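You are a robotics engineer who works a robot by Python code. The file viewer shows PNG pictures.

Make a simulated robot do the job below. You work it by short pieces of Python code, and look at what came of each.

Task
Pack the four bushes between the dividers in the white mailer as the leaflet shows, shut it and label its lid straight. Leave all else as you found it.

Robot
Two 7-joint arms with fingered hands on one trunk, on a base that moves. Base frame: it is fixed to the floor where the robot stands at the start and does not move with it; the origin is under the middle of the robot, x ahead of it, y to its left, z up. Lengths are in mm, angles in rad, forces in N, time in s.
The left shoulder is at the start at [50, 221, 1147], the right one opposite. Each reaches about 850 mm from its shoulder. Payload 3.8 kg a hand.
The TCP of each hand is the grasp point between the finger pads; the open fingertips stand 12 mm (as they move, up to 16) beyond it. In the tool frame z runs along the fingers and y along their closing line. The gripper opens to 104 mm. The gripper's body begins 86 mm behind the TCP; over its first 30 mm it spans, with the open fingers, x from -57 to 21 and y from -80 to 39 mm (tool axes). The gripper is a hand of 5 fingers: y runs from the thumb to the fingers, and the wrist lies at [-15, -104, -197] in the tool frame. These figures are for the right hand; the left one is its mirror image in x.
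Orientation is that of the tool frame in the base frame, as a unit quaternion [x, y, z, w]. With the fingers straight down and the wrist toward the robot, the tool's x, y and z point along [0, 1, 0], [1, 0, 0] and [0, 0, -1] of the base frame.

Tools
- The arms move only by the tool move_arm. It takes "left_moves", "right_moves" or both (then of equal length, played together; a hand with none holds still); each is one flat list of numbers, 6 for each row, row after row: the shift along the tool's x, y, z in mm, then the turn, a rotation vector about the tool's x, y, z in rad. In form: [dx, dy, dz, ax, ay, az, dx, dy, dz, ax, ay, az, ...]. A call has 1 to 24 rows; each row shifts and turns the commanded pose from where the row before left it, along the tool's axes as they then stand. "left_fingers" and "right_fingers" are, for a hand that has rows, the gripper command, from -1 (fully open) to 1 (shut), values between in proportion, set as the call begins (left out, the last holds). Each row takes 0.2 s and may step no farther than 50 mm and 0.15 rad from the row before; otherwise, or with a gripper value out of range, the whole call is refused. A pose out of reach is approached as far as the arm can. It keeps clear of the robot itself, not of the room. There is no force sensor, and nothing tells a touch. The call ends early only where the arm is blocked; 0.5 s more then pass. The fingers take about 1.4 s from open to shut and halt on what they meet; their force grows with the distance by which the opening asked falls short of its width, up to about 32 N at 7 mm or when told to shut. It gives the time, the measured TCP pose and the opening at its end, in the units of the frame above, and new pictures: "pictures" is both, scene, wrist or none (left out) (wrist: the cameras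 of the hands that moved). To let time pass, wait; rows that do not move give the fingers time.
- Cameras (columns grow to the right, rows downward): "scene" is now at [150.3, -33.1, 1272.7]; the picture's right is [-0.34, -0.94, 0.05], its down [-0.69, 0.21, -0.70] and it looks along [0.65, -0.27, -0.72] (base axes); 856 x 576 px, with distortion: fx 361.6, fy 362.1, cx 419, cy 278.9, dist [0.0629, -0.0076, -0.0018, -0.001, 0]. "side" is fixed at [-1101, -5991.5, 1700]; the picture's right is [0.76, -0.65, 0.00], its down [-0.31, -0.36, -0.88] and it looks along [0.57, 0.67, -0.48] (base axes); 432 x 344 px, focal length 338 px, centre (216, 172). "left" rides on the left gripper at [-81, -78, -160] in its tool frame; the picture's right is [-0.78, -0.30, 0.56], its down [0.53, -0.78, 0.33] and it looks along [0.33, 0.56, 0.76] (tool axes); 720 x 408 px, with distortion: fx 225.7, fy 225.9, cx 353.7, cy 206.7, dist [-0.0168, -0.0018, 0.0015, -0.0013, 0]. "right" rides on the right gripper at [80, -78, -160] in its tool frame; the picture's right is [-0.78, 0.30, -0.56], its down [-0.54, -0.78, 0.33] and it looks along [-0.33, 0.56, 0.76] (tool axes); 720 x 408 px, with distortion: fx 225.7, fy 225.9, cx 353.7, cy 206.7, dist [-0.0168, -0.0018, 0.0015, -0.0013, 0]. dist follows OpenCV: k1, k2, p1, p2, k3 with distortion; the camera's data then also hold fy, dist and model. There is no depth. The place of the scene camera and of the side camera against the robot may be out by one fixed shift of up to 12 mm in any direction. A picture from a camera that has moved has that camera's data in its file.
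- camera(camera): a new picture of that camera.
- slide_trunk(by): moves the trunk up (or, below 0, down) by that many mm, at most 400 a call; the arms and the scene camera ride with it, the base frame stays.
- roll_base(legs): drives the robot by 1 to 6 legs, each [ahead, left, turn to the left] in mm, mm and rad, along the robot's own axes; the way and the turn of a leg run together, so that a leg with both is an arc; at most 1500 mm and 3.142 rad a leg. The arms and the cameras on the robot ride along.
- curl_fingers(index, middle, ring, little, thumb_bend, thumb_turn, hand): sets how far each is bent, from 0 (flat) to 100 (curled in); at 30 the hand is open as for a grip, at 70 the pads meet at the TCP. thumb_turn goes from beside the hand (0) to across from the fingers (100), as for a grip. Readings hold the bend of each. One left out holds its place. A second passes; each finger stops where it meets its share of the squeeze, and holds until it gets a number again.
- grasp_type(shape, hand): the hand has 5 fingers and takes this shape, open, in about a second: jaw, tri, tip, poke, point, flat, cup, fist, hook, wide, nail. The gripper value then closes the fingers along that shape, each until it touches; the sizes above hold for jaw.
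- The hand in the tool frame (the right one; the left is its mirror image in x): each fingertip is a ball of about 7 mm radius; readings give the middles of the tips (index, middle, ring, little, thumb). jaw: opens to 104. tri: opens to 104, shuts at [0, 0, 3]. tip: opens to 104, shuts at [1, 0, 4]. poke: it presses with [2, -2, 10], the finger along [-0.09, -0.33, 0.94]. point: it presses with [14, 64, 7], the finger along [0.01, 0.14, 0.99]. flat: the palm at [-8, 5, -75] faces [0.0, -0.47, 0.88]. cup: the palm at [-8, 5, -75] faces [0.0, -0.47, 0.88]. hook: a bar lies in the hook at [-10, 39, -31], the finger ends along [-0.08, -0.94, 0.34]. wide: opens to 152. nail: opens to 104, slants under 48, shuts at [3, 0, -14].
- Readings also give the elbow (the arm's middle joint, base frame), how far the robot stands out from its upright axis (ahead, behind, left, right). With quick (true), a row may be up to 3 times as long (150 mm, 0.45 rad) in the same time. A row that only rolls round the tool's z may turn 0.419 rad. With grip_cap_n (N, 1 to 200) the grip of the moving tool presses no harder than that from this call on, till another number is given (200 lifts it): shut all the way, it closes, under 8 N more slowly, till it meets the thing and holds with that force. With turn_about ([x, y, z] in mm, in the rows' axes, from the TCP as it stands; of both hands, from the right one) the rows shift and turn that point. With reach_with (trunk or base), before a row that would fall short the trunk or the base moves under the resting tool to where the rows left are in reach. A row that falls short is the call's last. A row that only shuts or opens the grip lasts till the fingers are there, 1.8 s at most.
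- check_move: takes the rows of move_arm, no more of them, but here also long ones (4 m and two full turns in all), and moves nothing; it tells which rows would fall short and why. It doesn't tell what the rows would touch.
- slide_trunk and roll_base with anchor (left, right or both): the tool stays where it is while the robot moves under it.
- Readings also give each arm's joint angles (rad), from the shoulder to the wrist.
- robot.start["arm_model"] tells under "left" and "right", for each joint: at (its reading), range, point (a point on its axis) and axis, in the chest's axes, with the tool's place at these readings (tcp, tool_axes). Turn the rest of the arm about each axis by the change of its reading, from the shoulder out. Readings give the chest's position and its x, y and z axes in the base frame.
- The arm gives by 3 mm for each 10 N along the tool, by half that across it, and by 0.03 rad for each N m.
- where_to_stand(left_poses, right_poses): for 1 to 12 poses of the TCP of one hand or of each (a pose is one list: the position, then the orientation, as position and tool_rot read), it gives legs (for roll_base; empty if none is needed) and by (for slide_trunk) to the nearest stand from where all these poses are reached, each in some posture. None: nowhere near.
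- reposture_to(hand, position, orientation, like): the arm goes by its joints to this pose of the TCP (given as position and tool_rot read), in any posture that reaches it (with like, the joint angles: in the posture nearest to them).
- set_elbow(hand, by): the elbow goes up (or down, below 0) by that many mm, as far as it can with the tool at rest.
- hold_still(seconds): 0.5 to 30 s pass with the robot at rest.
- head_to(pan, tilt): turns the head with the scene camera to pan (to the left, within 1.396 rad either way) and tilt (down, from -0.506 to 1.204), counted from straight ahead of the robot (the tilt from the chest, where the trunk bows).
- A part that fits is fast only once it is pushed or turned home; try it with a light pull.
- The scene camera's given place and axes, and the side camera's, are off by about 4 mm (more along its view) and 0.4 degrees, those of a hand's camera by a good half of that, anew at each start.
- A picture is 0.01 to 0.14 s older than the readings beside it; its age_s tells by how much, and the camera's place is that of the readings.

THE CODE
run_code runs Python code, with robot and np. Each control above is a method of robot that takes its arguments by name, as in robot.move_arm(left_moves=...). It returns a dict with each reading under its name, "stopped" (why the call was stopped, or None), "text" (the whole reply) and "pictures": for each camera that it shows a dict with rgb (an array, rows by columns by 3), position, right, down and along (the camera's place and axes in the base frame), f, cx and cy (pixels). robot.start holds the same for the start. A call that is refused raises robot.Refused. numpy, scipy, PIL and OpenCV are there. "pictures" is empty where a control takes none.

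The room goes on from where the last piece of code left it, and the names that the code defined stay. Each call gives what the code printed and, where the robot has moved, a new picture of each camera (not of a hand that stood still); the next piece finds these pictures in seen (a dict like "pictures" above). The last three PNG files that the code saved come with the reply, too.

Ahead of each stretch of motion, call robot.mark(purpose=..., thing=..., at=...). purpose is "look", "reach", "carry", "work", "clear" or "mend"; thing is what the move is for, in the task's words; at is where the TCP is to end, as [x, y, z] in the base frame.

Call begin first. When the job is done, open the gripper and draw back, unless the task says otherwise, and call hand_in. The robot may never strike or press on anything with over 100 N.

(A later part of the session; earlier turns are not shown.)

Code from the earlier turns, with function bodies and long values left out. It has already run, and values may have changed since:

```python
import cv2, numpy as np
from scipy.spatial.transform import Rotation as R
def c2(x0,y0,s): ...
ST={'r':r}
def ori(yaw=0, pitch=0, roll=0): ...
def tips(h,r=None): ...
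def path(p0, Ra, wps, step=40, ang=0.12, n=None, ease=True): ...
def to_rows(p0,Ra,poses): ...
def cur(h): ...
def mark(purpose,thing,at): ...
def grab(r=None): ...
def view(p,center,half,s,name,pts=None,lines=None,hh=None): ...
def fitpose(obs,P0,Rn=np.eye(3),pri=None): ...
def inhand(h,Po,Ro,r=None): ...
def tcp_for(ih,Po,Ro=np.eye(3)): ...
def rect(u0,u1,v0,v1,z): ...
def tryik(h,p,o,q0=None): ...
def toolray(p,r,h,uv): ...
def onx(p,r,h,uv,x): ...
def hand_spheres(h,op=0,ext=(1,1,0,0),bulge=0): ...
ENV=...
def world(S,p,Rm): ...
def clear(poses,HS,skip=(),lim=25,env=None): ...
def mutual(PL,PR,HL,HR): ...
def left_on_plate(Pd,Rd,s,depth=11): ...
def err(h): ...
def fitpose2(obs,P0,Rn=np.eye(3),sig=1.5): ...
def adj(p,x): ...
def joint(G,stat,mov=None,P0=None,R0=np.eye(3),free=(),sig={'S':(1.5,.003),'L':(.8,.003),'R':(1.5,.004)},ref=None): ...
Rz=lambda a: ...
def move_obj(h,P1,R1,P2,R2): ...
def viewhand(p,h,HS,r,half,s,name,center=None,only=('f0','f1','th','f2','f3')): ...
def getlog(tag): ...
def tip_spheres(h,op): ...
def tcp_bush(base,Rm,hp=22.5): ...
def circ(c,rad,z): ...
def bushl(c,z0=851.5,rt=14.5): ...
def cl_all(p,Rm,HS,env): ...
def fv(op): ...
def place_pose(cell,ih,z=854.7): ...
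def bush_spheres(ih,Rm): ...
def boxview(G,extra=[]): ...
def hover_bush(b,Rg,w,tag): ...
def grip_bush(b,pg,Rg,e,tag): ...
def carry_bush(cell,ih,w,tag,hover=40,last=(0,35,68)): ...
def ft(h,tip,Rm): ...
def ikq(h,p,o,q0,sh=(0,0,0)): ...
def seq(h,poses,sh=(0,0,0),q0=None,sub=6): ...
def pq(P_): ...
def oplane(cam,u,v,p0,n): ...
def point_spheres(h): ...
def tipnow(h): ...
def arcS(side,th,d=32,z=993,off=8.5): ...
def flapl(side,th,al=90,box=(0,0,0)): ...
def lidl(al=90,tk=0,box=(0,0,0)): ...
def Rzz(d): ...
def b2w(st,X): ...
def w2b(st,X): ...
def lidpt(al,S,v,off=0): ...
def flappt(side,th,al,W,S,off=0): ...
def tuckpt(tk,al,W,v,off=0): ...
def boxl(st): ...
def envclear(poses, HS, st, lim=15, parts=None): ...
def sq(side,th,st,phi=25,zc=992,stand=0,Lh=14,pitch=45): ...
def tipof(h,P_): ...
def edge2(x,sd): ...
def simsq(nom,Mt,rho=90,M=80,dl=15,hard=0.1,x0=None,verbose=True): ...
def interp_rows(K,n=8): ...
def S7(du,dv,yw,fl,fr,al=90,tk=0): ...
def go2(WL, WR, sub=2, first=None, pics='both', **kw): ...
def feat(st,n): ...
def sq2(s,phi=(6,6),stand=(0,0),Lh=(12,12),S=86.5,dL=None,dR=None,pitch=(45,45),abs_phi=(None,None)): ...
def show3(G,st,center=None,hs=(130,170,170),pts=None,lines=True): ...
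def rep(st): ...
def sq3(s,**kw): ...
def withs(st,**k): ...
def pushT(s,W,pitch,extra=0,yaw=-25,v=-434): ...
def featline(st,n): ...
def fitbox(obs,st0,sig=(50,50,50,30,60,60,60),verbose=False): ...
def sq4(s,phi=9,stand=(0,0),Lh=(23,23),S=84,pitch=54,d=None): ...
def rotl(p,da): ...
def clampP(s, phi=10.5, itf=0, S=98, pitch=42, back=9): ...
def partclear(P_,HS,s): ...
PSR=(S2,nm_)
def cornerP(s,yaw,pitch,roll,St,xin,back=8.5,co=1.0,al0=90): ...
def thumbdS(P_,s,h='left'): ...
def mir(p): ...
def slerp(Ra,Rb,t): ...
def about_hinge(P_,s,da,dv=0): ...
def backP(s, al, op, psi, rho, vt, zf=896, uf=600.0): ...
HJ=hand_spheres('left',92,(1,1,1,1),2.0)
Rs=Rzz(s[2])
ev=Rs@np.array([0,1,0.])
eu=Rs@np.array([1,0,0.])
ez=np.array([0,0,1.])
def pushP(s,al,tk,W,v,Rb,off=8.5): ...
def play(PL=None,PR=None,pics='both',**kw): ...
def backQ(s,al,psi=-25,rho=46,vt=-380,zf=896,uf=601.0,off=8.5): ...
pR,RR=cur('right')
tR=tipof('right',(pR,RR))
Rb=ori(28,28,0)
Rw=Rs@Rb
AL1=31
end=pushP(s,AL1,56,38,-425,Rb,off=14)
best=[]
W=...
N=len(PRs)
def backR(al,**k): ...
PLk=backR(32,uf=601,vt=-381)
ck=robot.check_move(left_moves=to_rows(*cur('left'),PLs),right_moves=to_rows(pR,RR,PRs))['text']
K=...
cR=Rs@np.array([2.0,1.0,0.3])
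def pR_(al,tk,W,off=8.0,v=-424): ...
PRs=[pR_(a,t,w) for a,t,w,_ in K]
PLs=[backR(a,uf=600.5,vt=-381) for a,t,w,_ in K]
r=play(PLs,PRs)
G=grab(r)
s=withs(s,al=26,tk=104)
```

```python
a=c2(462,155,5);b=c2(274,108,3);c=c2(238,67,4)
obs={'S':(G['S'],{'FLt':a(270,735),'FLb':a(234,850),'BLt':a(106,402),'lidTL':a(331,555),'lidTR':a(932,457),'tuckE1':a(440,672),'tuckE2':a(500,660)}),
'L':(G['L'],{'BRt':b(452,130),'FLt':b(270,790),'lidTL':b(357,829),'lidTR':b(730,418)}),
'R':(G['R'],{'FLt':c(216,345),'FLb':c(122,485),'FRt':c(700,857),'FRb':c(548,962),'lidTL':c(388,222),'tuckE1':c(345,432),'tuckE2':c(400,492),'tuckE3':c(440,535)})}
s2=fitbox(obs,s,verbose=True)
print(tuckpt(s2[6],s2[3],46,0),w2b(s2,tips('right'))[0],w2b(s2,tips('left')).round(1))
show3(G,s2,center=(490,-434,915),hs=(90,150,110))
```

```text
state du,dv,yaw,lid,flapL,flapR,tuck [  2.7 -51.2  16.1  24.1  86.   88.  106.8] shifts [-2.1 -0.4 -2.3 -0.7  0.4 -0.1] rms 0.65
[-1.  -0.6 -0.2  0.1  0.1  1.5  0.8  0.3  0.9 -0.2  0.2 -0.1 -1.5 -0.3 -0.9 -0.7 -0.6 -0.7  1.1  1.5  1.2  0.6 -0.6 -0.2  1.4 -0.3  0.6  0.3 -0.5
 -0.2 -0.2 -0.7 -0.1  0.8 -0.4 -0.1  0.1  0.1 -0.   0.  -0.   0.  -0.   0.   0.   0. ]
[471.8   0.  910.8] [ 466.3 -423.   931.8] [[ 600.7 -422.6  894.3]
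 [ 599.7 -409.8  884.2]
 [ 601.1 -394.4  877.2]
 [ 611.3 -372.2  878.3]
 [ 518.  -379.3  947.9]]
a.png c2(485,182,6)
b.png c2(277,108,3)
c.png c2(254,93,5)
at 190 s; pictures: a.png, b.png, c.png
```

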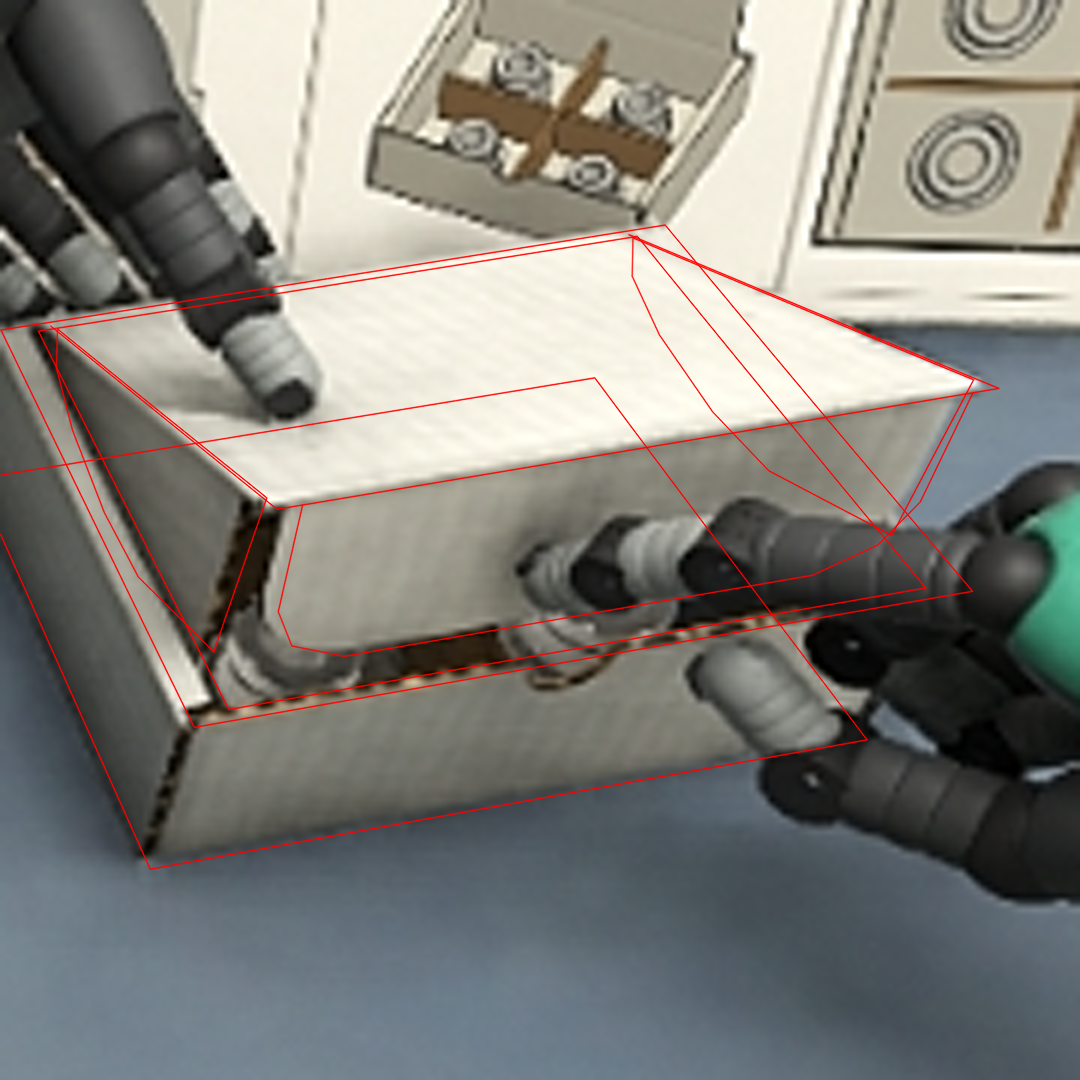

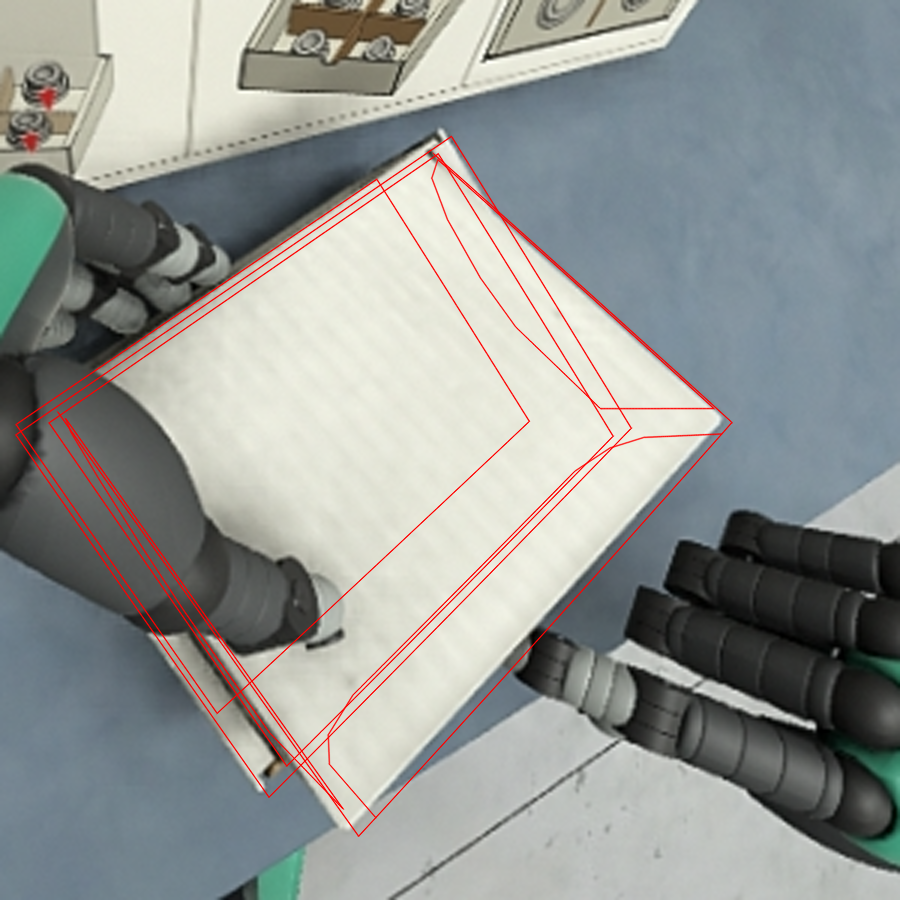

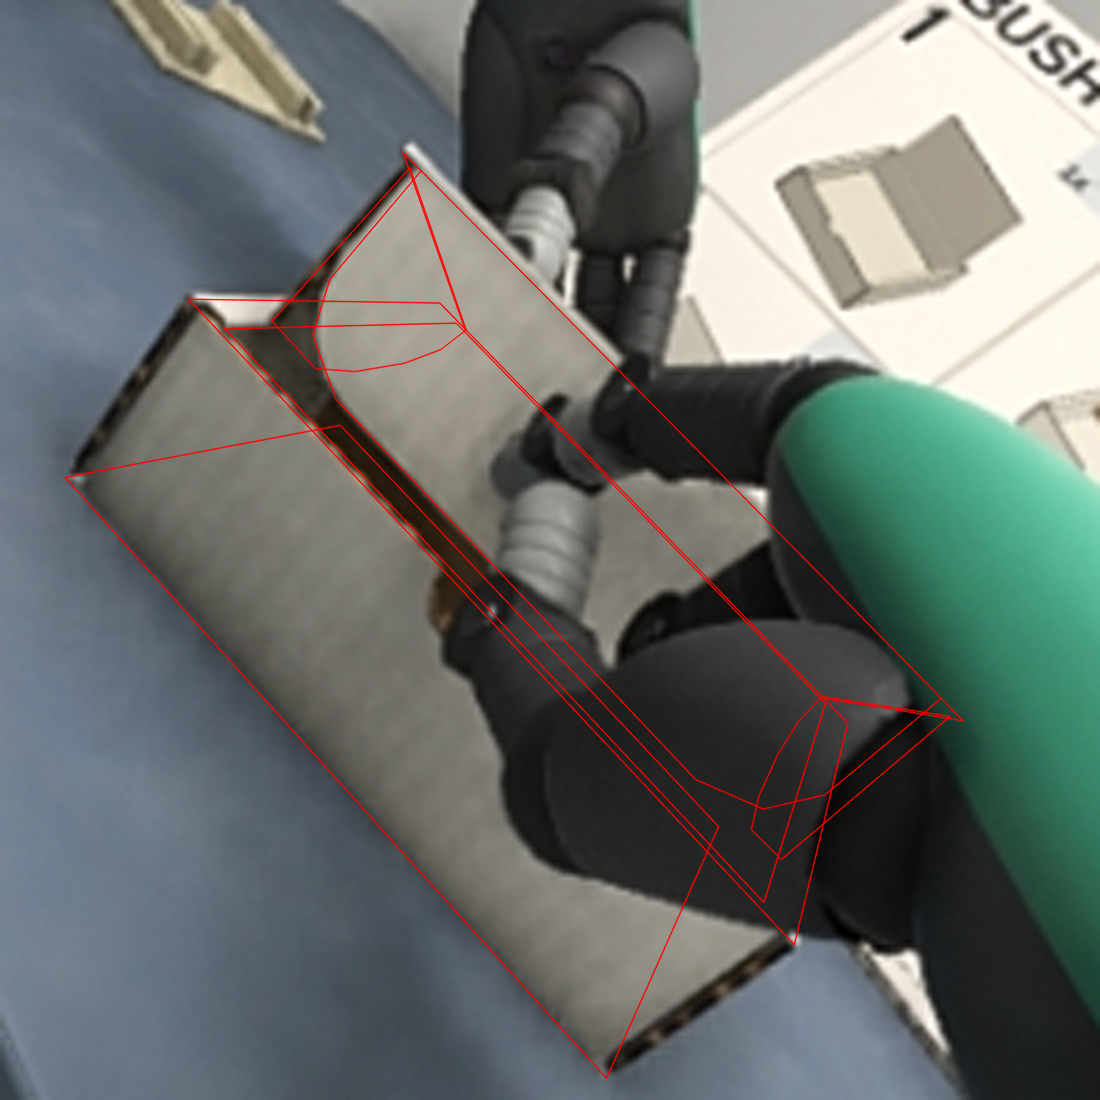

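```python
s_old=s.copy()
pRc=cur('right');tb0=w2b(s2,tipof('right',pRc))
PRs=[];PLs=[]
for da in (1.5,3.5,5.2,6.0):
    PRs.append(ft('right',b2w(s2,rotl(tb0,da)),pRc[1]));PLs.append(backR(26-da*1.03,uf=600.5,vt=-381))
print([w2b(s2,tipof('right',P_)).round(1) for P_ in PRs],tb0)
assert w2b(s2,tipof('right',PRs[-1]))[2]<tb0[2]-8
mark('work','lid of the mailer: tuck behind the front wall',PRs[-1][0])
r=play(PLs,PRs)
print(w2b(s2,tips('left')).round(1),w2b(s2,tips('right'))[[0,4]].round(1))
G=grab(r);s2=withs(s2,al=18.2);show3(G,s2,center=(490,-434,912),hs=(90,150,110))
```

```text
[array([ 468.9, -421. ,  928.4]), array([ 468.2, -421. ,  924.1]), array([ 467.7, -421. ,  920.4]), array([ 467.5, -421. ,  918.7])] [ 469.6 -421.   931.6]
left t 191.5 [ 549.1 -439.8  920.1] gap 92.2 bend [33.0, 33.0, 33.0, 34.0, 37.0, 97.0] elbow [ 301.  -61. 1016.] q [ 1.2  0.2 -1.   1.3  1.2 -1.2  1.1]  err [-0.7  2.1  1.7] 0.004
right t 191.5 [ 436.3 -538.2  888.4] gap 96.0 bend [29.0, 100.0, 100.0, 100.0, 98.0, 87.0] elbow [  86. -840. 1188.] q [-0.1  1.8 -0.3  2.2  1.   0.1  0.3]  err [-2.4 -0.2 -0.8] 0.008
[[ 601.  -423.   896.3]
 [ 600.9 -411.   886.1]
 [ 602.8 -395.4  878.5]
 [ 612.9 -373.1  879.6]
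 [ 514.4 -377.8  941.8]] [[ 464.8 -421.8  917.6]
 [ 426.9 -435.9  927.2]]
a.png c2(485,183,6)
b.png c2(278,108,3)
c.png c2(262,87,5)
at 192 s; pictures: scene, right, left, side, a.png, b.png, c.png
```

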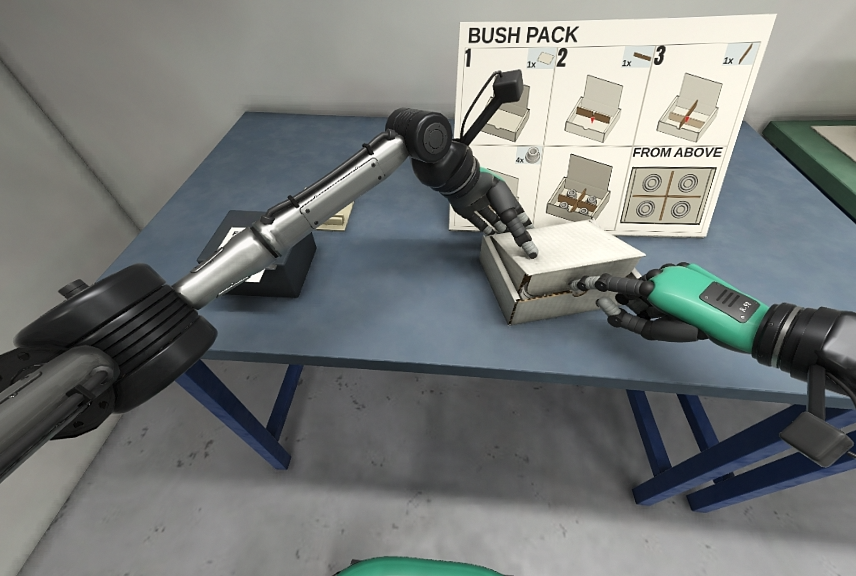

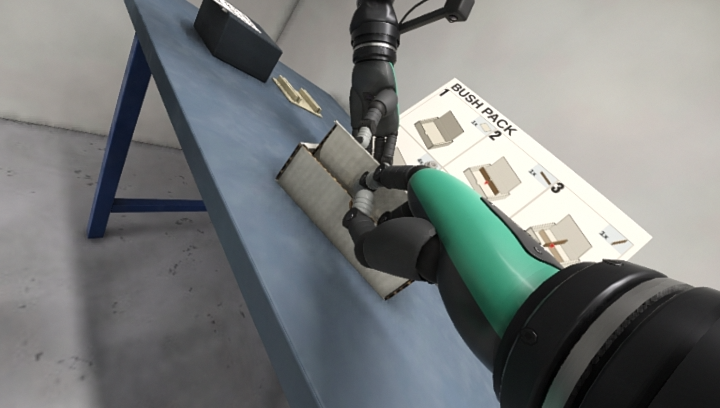

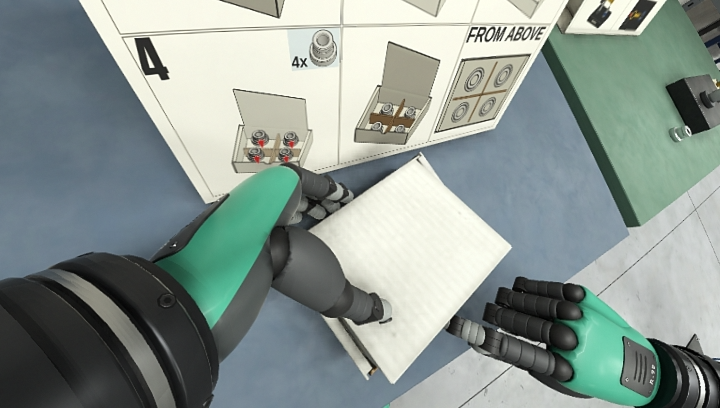

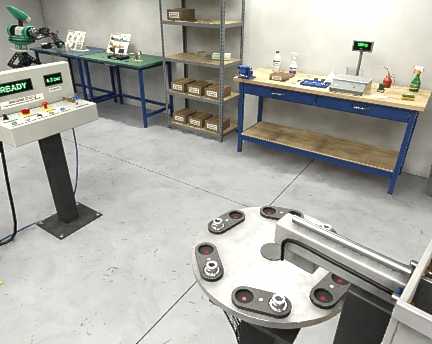

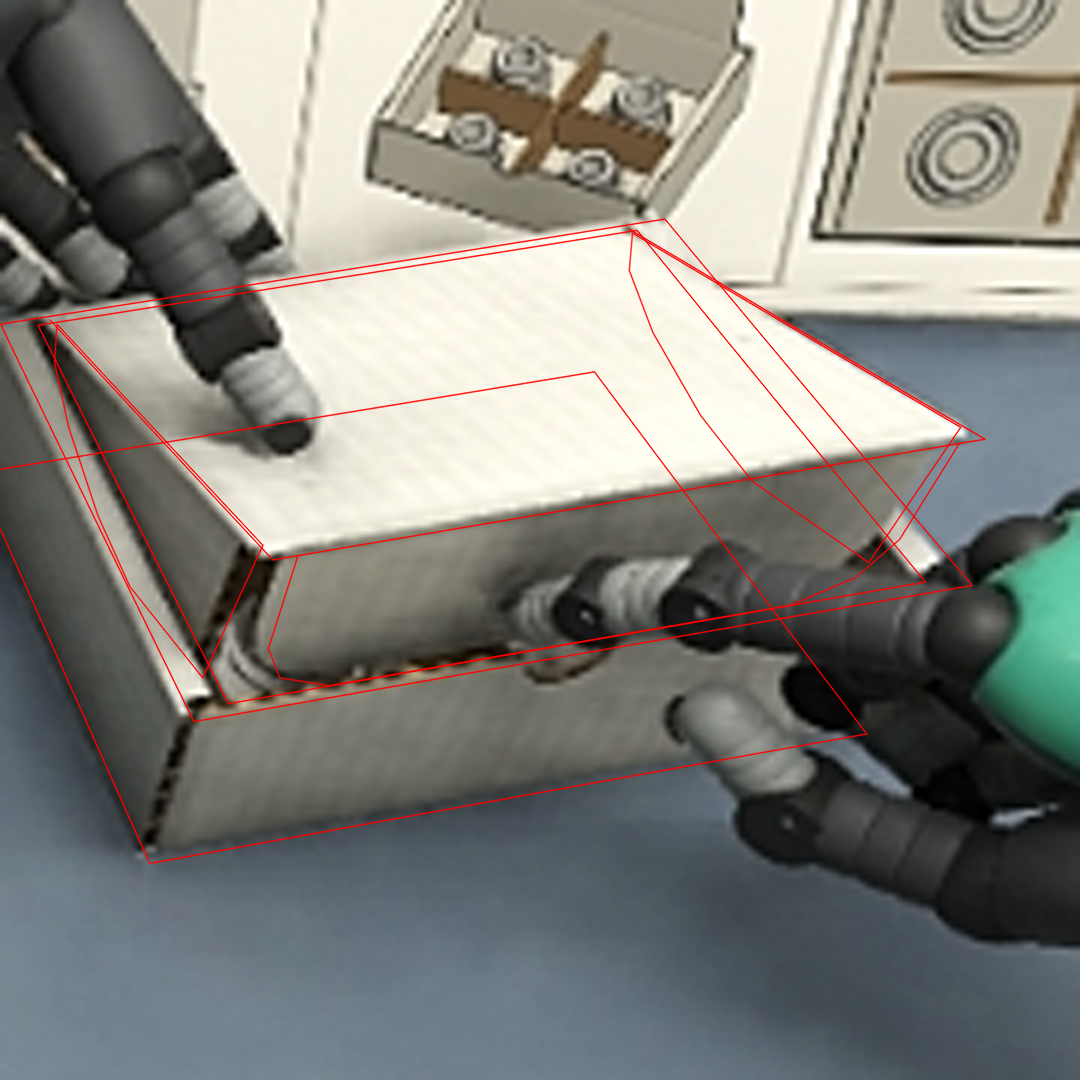

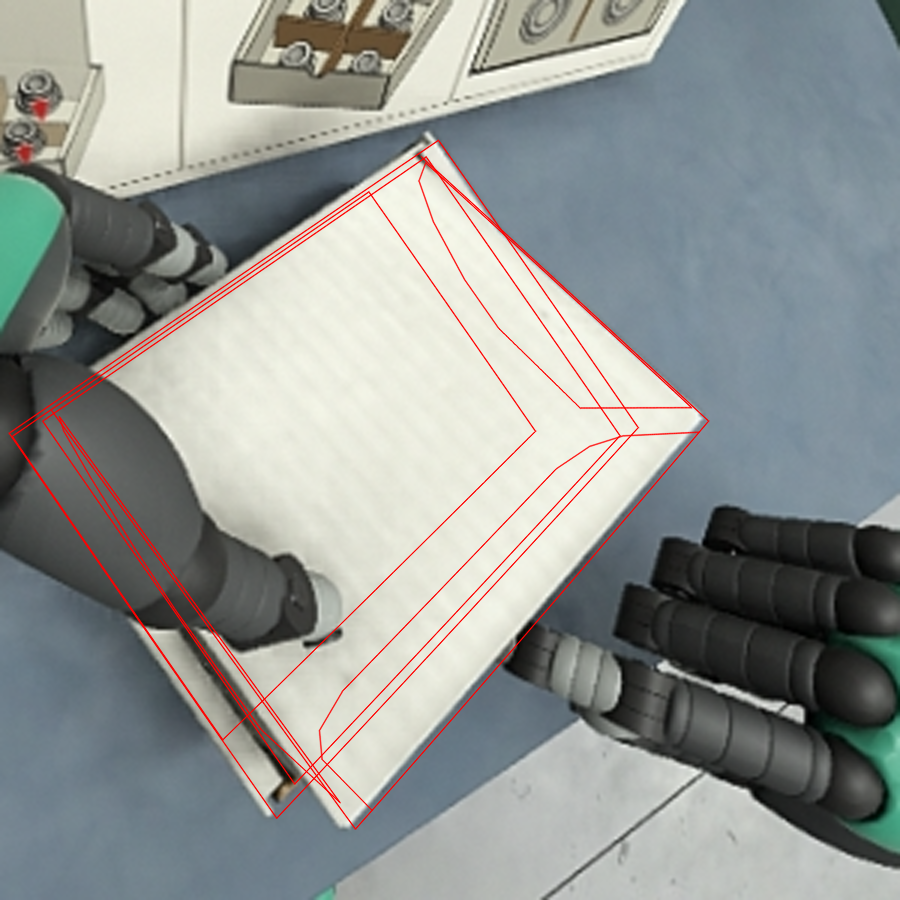

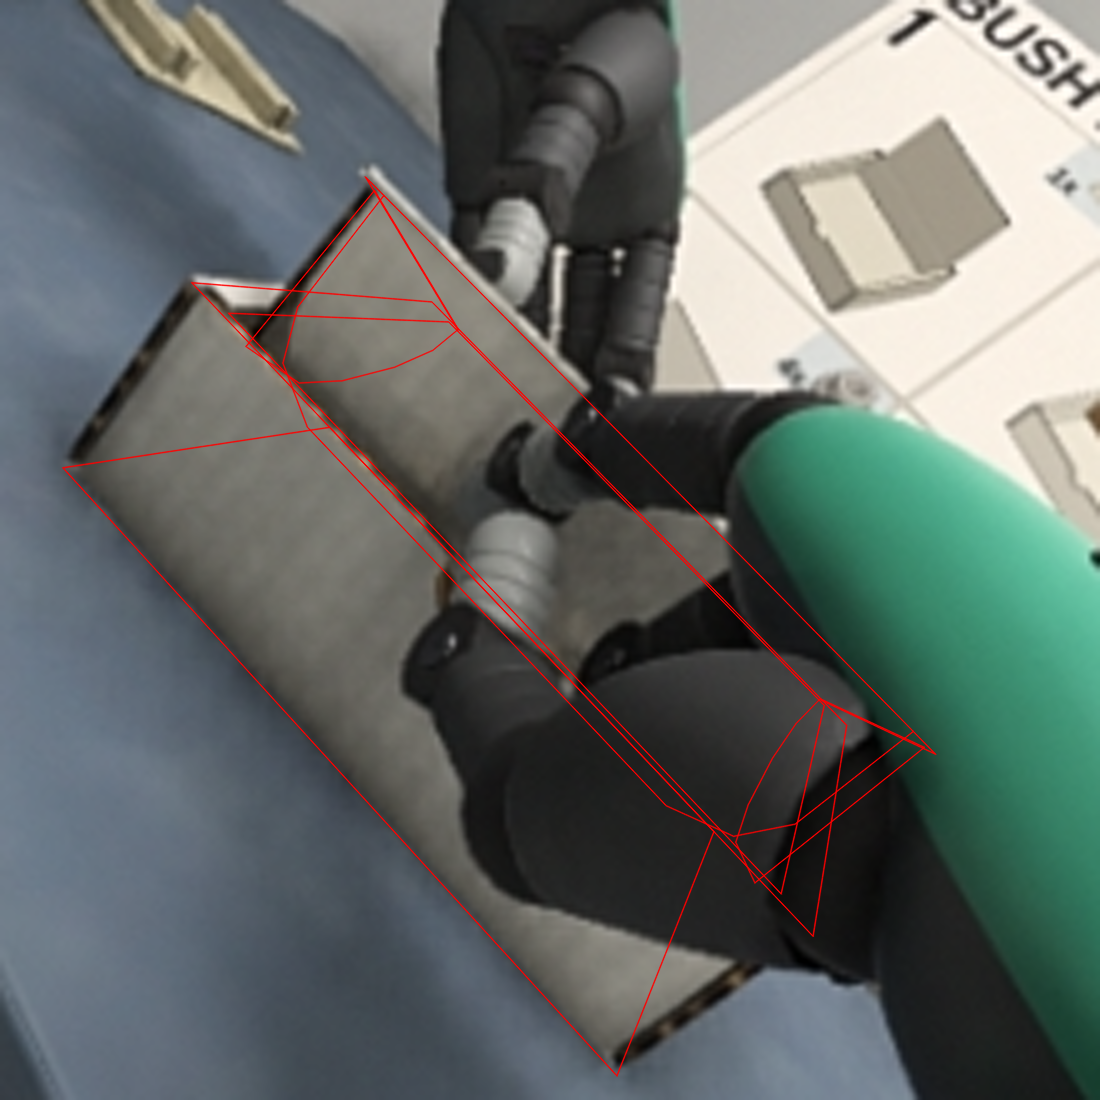

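```python
Rw=cur('right')[1]
tipsR=[(461,-422,919),(455,-423,923),(452,-425,935),(457,-428,947),(470,-431,946),(480,-433,936),(481,-433,927),(481,-433,920),(481,-433,914.5),(481,-433,911.5)]
alL=[19.8,19.5,17,14,11,9,6.5,4,2,1.5]
PRs=[ft('right',b2w(s2,t),Rw) for t in tipsR];PLs=[backR(a,uf=601,vt=-381,zf=np.interp(a,[0,19],[900,896])) for a in alL]
for t,a,P_,Q_ in zip(tipsR,alL,PRs,PLs):
    st_=withs(s2,al=max(0,a-1.2),tk=90+max(0,a-1.2)*0.75)
    print(t,a,{k:v[:2] for k,v in envclear([P_],PSR,st_,lim=8).items()},{k:v[:2] for k,v in envclear([Q_],hand_spheres('left',96,(1,1,1,1),2.0),st_,lim=8).items()})
print(mutual(PLs,PRs,HJ,PSR))
ck=robot.check_move(left_moves=to_rows(*cur('left'),PLs),right_moves=to_rows(*cur('right'),PRs))['text'];print(ck[:100])
```

```text
(461, -422, 919) 19.8 {'tuck': (1.4, 'tip'), 'box': (6.9, 'tip')} {'lid': (-0.1, 'th'), 'box': (1.5, 'f0')}
(455, -423, 923) 19.5 {'tuck': (7.6, 'tip')} {'lid': (-0.1, 'th'), 'box': (1.4, 'f0')}
(452, -425, 935) 17 {} {'lid': (-0.1, 'th'), 'box': (1.4, 'f0')}
(457, -428, 947) 14 {} {'lid': (-0.1, 'th'), 'box': (1.3, 'f0')}
(470, -431, 946) 11 {} {'lid': (-0.0, 'th'), 'box': (1.3, 'f0')}
(480, -433, 936) 9 {'lid': (6.7, 'tip')} {'lid': (-0.1, 'th'), 'box': (1.2, 'f0')}
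(481, -433, 927) 6.5 {'lid': (3.0, 'tip')} {'lid': (-0.1, 'th'), 'box': (1.2, 'f0')}
(481, -433, 920) 4 {'lid': (0.8, 'tip'), 'box': (7.6, 'tip')} {'lid': (-0.1, 'th'), 'box': (1.1, 'f0')}
(481, -433, 914.5) 2 {'lid': (-0.9, 'tip'), 'tuck': (7.7, 'tip'), 'box': (2.1, 'tip')} {'lid': (-0.2, 'th'), 'box': (1.1, 'f0')}
(481, -433, 911.5) 1.5 {'lid': (-2.9, 'tip'), 'tuck': (7.0, 'tip'), 'box': (-0.9, 'tip')} {'lid': (-0.2, 'th'), 'box': (1.1, 'f0')}
(45.6, 'th', 'tip', 9)
every row is in reach
left fingertips at the last pose, as now bent (base frame): [[704.0, -277.0, 8
at 192 s; pictures: scene, side
```

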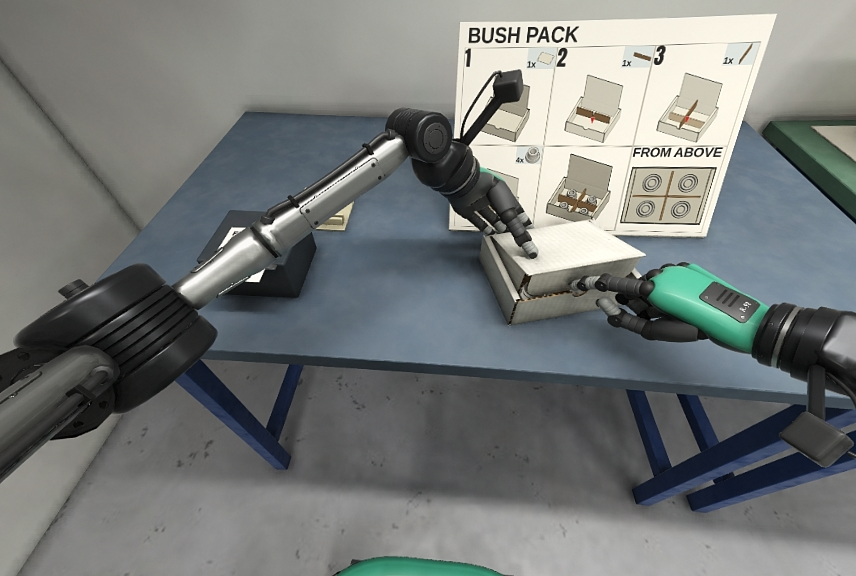

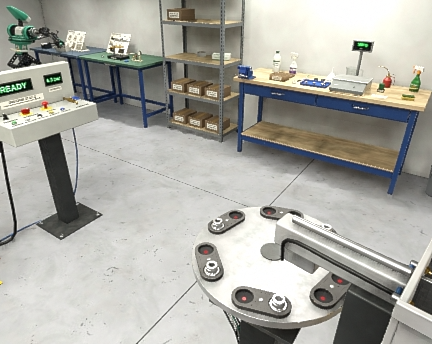

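```python
tipsR=[(461,-422,919),(455,-423,923),(452,-425,936),(457,-428,950),(470,-431,950),(480,-433,939),(481,-433,928),(481,-433,920),(481,-433,914),(481,-433,910.5)]
PRs=[ft('right',b2w(s2,t),Rw) for t in tipsR]
mark('work','lid of the mailer: press it shut',PRs[-1][0])
r=play(PLs,PRs)
print(w2b(s2,tips('left')).round(1),w2b(s2,tips('right'))[[0,4]].round(1))
G=grab(r);s2=withs(s2,al=0,tk=90);show3(G,s2,center=(520,-434,900),hs=(100,150,120),lines=False)
```

```text
left t 194.1 [ 546.2 -444.   907.6] gap 91.5 bend [33.0, 33.0, 33.0, 34.0, 37.0, 98.0] elbow [278. -35. 989.] q [ 1.1  0.3 -1.   1.6  1.  -0.9  1.1]  err [-0.9  0.7  0.7] 0.005
right t 194.1 [ 453.5 -546.9  880. ] gap 0.4 bend [27.0, 100.0, 100.0, 100.0, 98.0, 87.0] elbow [ 105. -836. 1191.] q [-0.4  1.8 -0.1  2.2  1.   0.2  0.4]  err [-1.5 -1.1 -1. ] 0.007
[[ 600.3 -428.6  900.3]
 [ 603.9 -417.6  888. ]
 [ 608.  -403.   879.2]
 [ 617.8 -380.7  880.1]
 [ 506.3 -379.2  913.5]] [[ 479.9 -433.   909.7]
 [ 441.  -449.3  918.9]]
a.png c2(462,164,5)
b.png c2(259,106,3)
c.png c2(247,70,4)
at 194 s; pictures: scene, right, left, side, a.png, b.png, c.png
```

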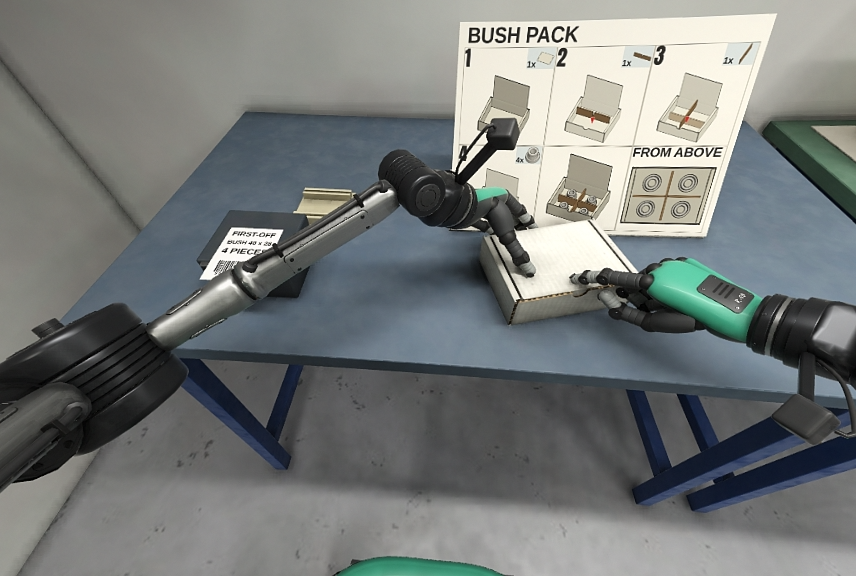

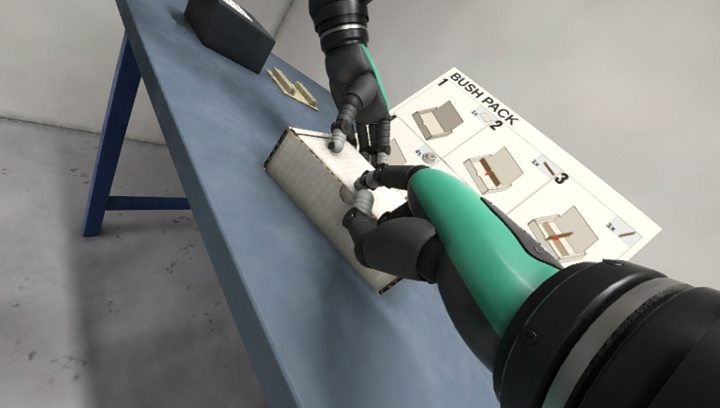

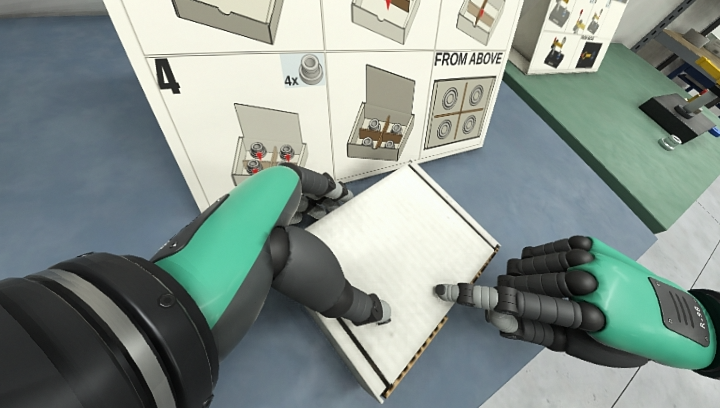

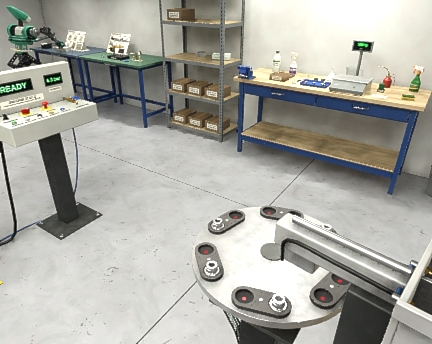

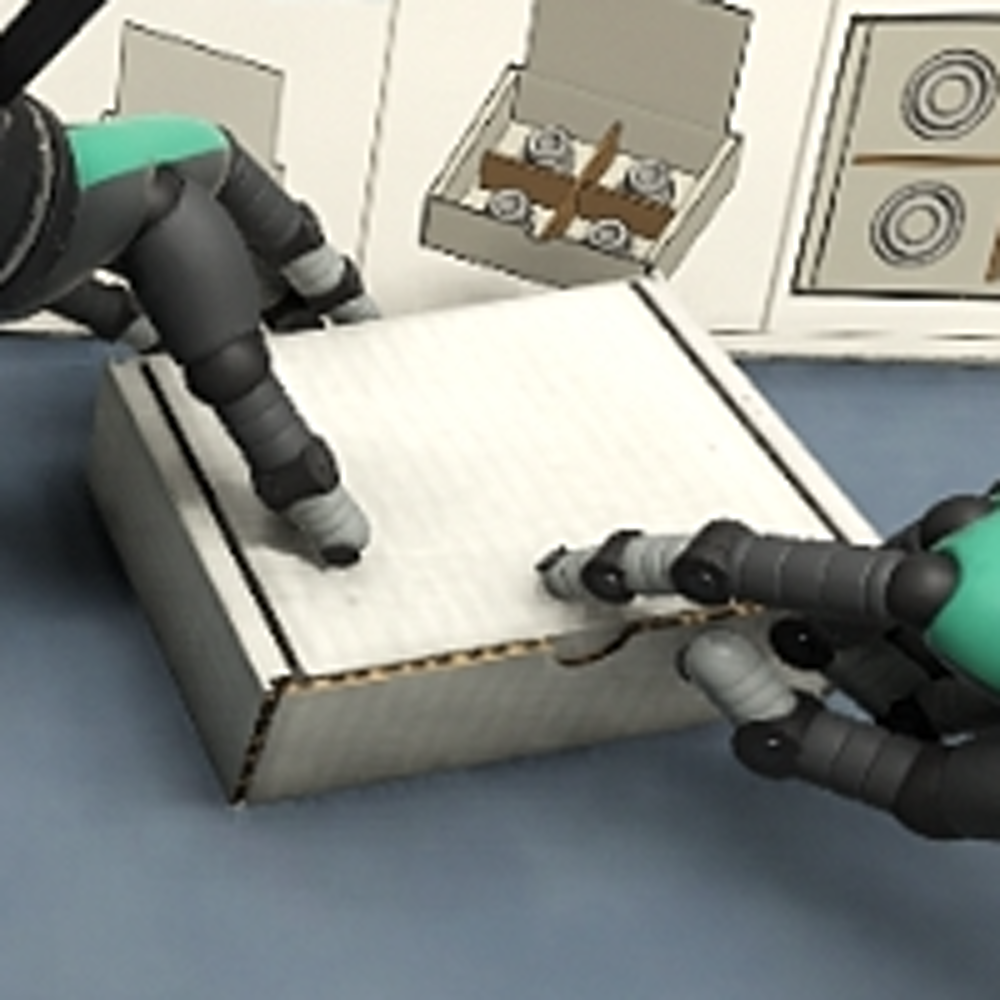

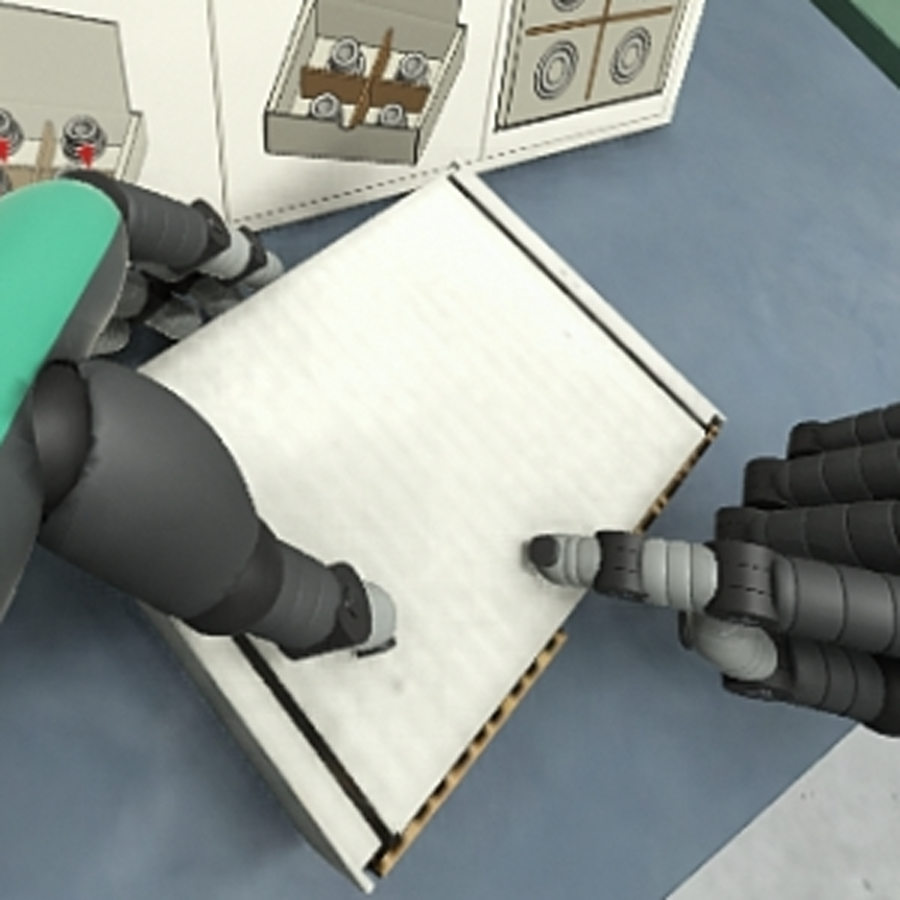

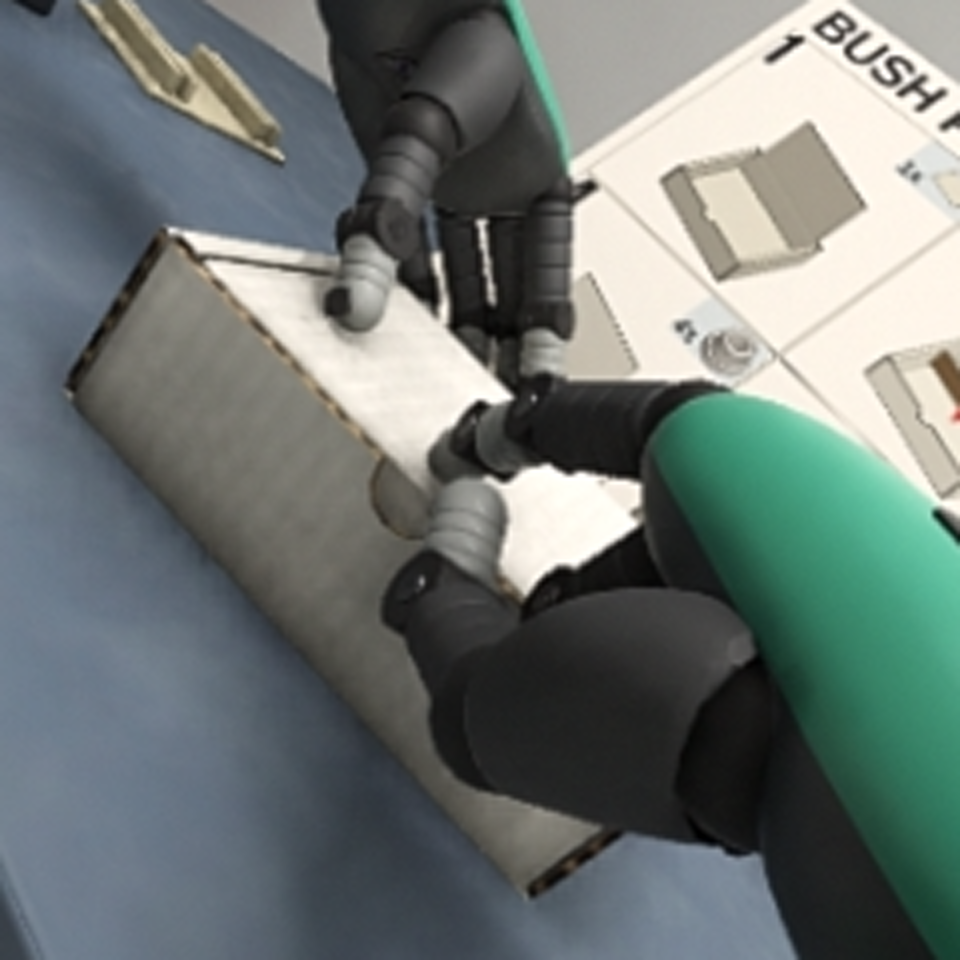

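```python
LAB=np.array([(440.6,-10.2,925.8),(441.1,-86.2,925.1),(541,-85.6,926.9),(541.1,-9.5,927.3)])
view(G['S'],(500,-48,900),70,7,'a.png',pts=LAB)
print(ENV)
HC=hand_spheres('left',0,(1,1,1,1),0);H30=hand_spheres('left',30,(1,1,1,1),0)
s0=S7(0,0,0,90,90,al=0,tk=90)
def Ry(d): return R.from_euler('y',d,degrees=True).as_matrix()
for yw,pt in ((0,85),(-10,85),(-20,85),(-10,75),(-20,75),(-10,90)):
    Rp=ori(yw,pt,0);q=np.array(ST['r']['left_joint angles']);p0,Ra=cur('left')
    for nm_,P_,HS in (('pick',(np.array([447,-48,926.]),Rp),H30),('place',(np.array([487,-434,931.]),Ry(15)@Rp),HC)):
        for pp,oo in path(p0,Ra,[P_],n=12,ease=False): q,e,el=ikq('left',pp,oo,q,np.zeros(3))
        p0,Ra=P_
        print(yw,pt,nm_,'e%.0f'%e,q.round(1),el.round(),'wr',(P_[0]+P_[1]@[15,-104,-197]).round(),{k:v[:2] for k,v in envclear([P_],HS,s0,lim=20).items()})
```

```text
a.png c2(184,191,7)
{'table': ([377, -970, 800], [1064, 200, 851.5]), 'disp': ([472, -109, 851], [584, 9, 927]), 'label': ([440, -87, 924], [475, -9, 927]), 'wallF': ([464, -523, 851], [467, -343, 905.5]), 'wallB': ([590.5, -523, 851], [593, -343, 905.5]), 'wallL': ([464, -353.5, 851], [593, -343, 905.5]), 'wallR': ([464, -523, 851], [593, -513.7, 905.5]), 'lid': ([590.5, -512, 905], [594, -356, 1076]), 'flaps': ([590, -555, 915], [594, -313, 1022]), 'rack': ([627, -145, 851], [735, -46, 869]), 'leaf0': ([638, -749, 851], [700, -328, 900]), 'leaf1': ([664, -749, 900], [730, -328, 950]), 'leaf2': ([693, -749, 950], [760, -328, 1010]), 'leaf3': ([727, -749, 1010], [795, -328, 1117]), 'long': ([527, -507.5, 851], [530.6, -360, 890.5]), 'shortd': ([472.5, -435.6, 851], [585.5, -432, 890.5])}
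0 85 pick e0 [-0.   1.2 -0.8  2.  -1.7 -1.4  2.4] [  48.  157. 1026.] wr [242. -33. 840.] {'disp': (17.0, 'th'), 'label': (13.6, 'f0')}
0 85 place e0 [ 0.3  0.  -1.1  1.7 -1.6 -1.1  1.5] [ 116. -128.  863.] wr [ 266. -419.  901.] {'lid': (4.2, 'th'), 'tuck': (4.2, 'th'), 'box': (5.1, 'th')}
-10 85 pick e0 [-0.4  1.1 -0.3  2.  -2.  -1.1  2.7] [  -4.  140. 1003.] wr [247.   2. 840.] {'disp': (17.0, 'th'), 'label': (13.6, 'f0')}
-10 85 place e0 [ 0.  -0.1 -0.8  1.8 -1.9 -0.6  1.7] [  35. -158.  858.] wr [ 272. -384.  899.] {'lid': (4.0, 'th'), 'tuck': (3.9, 'th'), 'box': (5.0, 'th')}
-20 85 pick e0 [-0.3  0.2  0.3  1.9 -0.4  0.8  0.9] [-56. -52. 879.] wr [259.  36. 840.] {'disp': (16.4, 'f2'), 'label': (13.6, 'f0')}
-20 85 place e0 [-0.2 -0.4 -0.5  1.9 -0.4  0.2  0. ] [ -25. -232.  890.] wr [ 283. -350.  896.] {'lid': (3.5, 'th'), 'tuck': (3.5, 'th'), 'box': (4.8, 'th')}
-10 75 pick e0 [-0.5  1.3 -0.2  2.1 -1.7 -1.1  2.6] [  17.  168. 1061.] wr [236.   4. 877.] {'disp': (15.5, 'f2'), 'label': (12.3, 'f0')}
-10 75 place e0 [ 0.2  0.  -0.9  1.9 -1.3 -0.8  1.3] [  80. -124.  857.] wr [ 270. -382.  938.] {'lid': (8.5, 'th'), 'tuck': (8.5, 'th'), 'box': (9.4, 'th')}
-20 75 pick e0 [-0.4  0.3  0.3  2.1 -0.5  0.6  1. ] [-75. -21. 896.] wr [248.  40. 877.] {'disp': (13.8, 'f2'), 'label': (12.3, 'f0')}
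-20 75 place e0 [-0.2 -0.3 -0.6  2.  -1.  -0.1  0.7] [ -11. -206.  876.] wr [ 282. -346.  935.] {'lid': (7.9, 'th'), 'tuck': (7.9, 'th'), 'box': (9.1, 'th')}
-10 90 pick e0 [-0.2 -0.2  0.5  1.9 -0.7  0.9  0.9] [ -33. -152.  868.] wr [256.   1. 822.] {'disp': (15.0, 'th'), 'label': (14.0, 'f0')}
-10 90 place e0 [-0.2 -0.4 -0.6  1.7  0.2  0.4 -0.7] [ -18. -234.  889.] wr [ 275. -385.  880.] {'lid': (1.7, 'th'), 'tuck': (1.7, 'th'), 'box': (3.0, 'th')}
at 194 s; pictures: a.png
```

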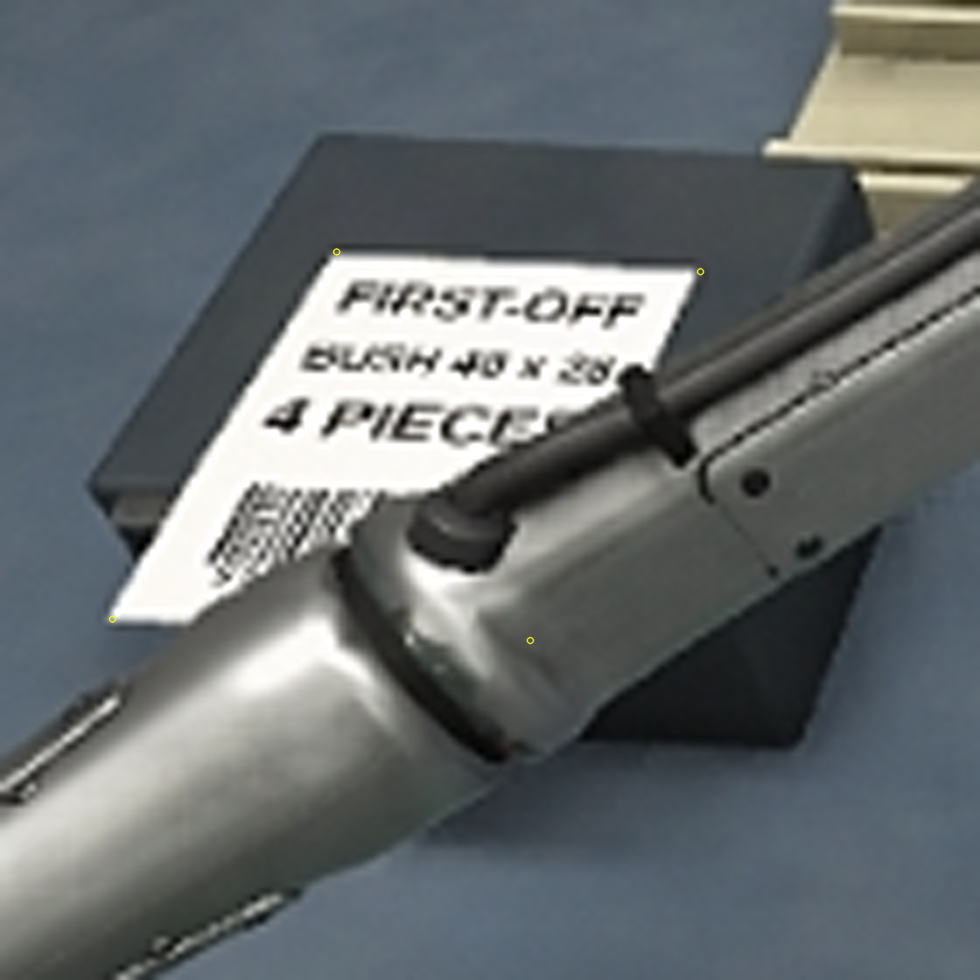

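```python
Rp=ori(-12,82,0)
prePick=(np.array([402,-44,929.]),Rp)
pL,RL=cur('left');pR,RR=cur('right')
print('turn',np.degrees(R.from_matrix(RL.T@Rp).magnitude()))
WL=[(pL+ez*20+eu*5+ev*6,RL),(np.array([520,-385,975.]),slerp(RL,Rp,0.15)),(np.array([440,-220,985.]),slerp(RL,Rp,0.6)),(np.array([388,-85,945.]),slerp(RL,Rp,0.95)),prePick]
PLs=path(pL,RL,WL,step=42,ang=0.13);N=len(PLs);print(N)
for i,P_ in enumerate(PLs): print(i,P_[0].round(),'wr',(P_[0]+P_[1]@[15,-104,-197]).round(),{k:v[:2] for k,v in envclear([P_],HJ if i<6 else H30,s2,lim=25).items()})
extra=[(np.array([447,-48,926.]),Rp),(np.array([455,-48,975.]),Ry(25)@Rp),(np.array([450,-240,985.]),Ry(20)@Rp),(np.array([487,-434,960.]),Ry(15)@Rp),(np.array([487,-434,931.]),Ry(15)@Rp),(np.array([440,-434,931.]),Ry(15)@Rp)]
print(robot.check_move(left_moves=to_rows(pL,RL,PLs+extra))['text'][:900])
```

```text
turn 99.10375789125162
16
0 [ 550. -437.  929.] wr [ 492. -274. 1070.] {'lid': (8.9, 'f1'), 'flapL': (24.5, 'th'), 'box': (9.1, 'f1')}
1 [ 539. -414.  958.] wr [ 459. -257. 1096.] {}
2 [ 521. -386.  975.] wr [ 420. -237. 1107.] {}
3 [ 507. -361.  978.] wr [ 387. -219. 1102.] {}
4 [ 494. -335.  980.] wr [ 355. -202. 1094.] {}
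5 [ 481. -309.  982.] wr [ 326. -184. 1083.] {}
6 [ 468. -283.  984.] wr [ 298. -167. 1070.] {}
7 [ 456. -257.  985.] wr [ 273. -149. 1054.] {}
8 [ 444. -230.  985.] wr [ 251. -131. 1036.] {}
9 [ 432. -203.  984.] wr [ 231. -112. 1015.] {}
10 [ 418. -177.  979.] wr [211. -94. 989.] {}
11 [ 405. -151.  970.] wr [195. -75. 959.] {}
12 [ 394. -124.  959.] wr [184. -54. 927.] {}
13 [388. -94. 948.] wr [181. -31. 894.] {}
14 [395. -61. 936.] wr [191.  -1. 866.] {}
15 [402. -44. 929.] wr [200.  14. 853.] {}
left hand would fall short: row 8, 9, 10, 11, 12, 13, 14, 15, 16, 19 (row 8: joint 4 at its end (1 is at the shoulder); short by 5.0 mm and 0.017 rad; another posture of the arm reaches the last pose; with reach_with the robot looks for a place from which the rows are in reach)
left fingertips at the last pose, as now bent (base frame): [[568.0, -297.0, 980.0], [566.0, -280.0, 979.0], [561.0, -265.0, 980.0], [543.0, -250.0, 985.0], [525.0, -300.0, 882.0]]
at 194 s; pictures: scene, side
```

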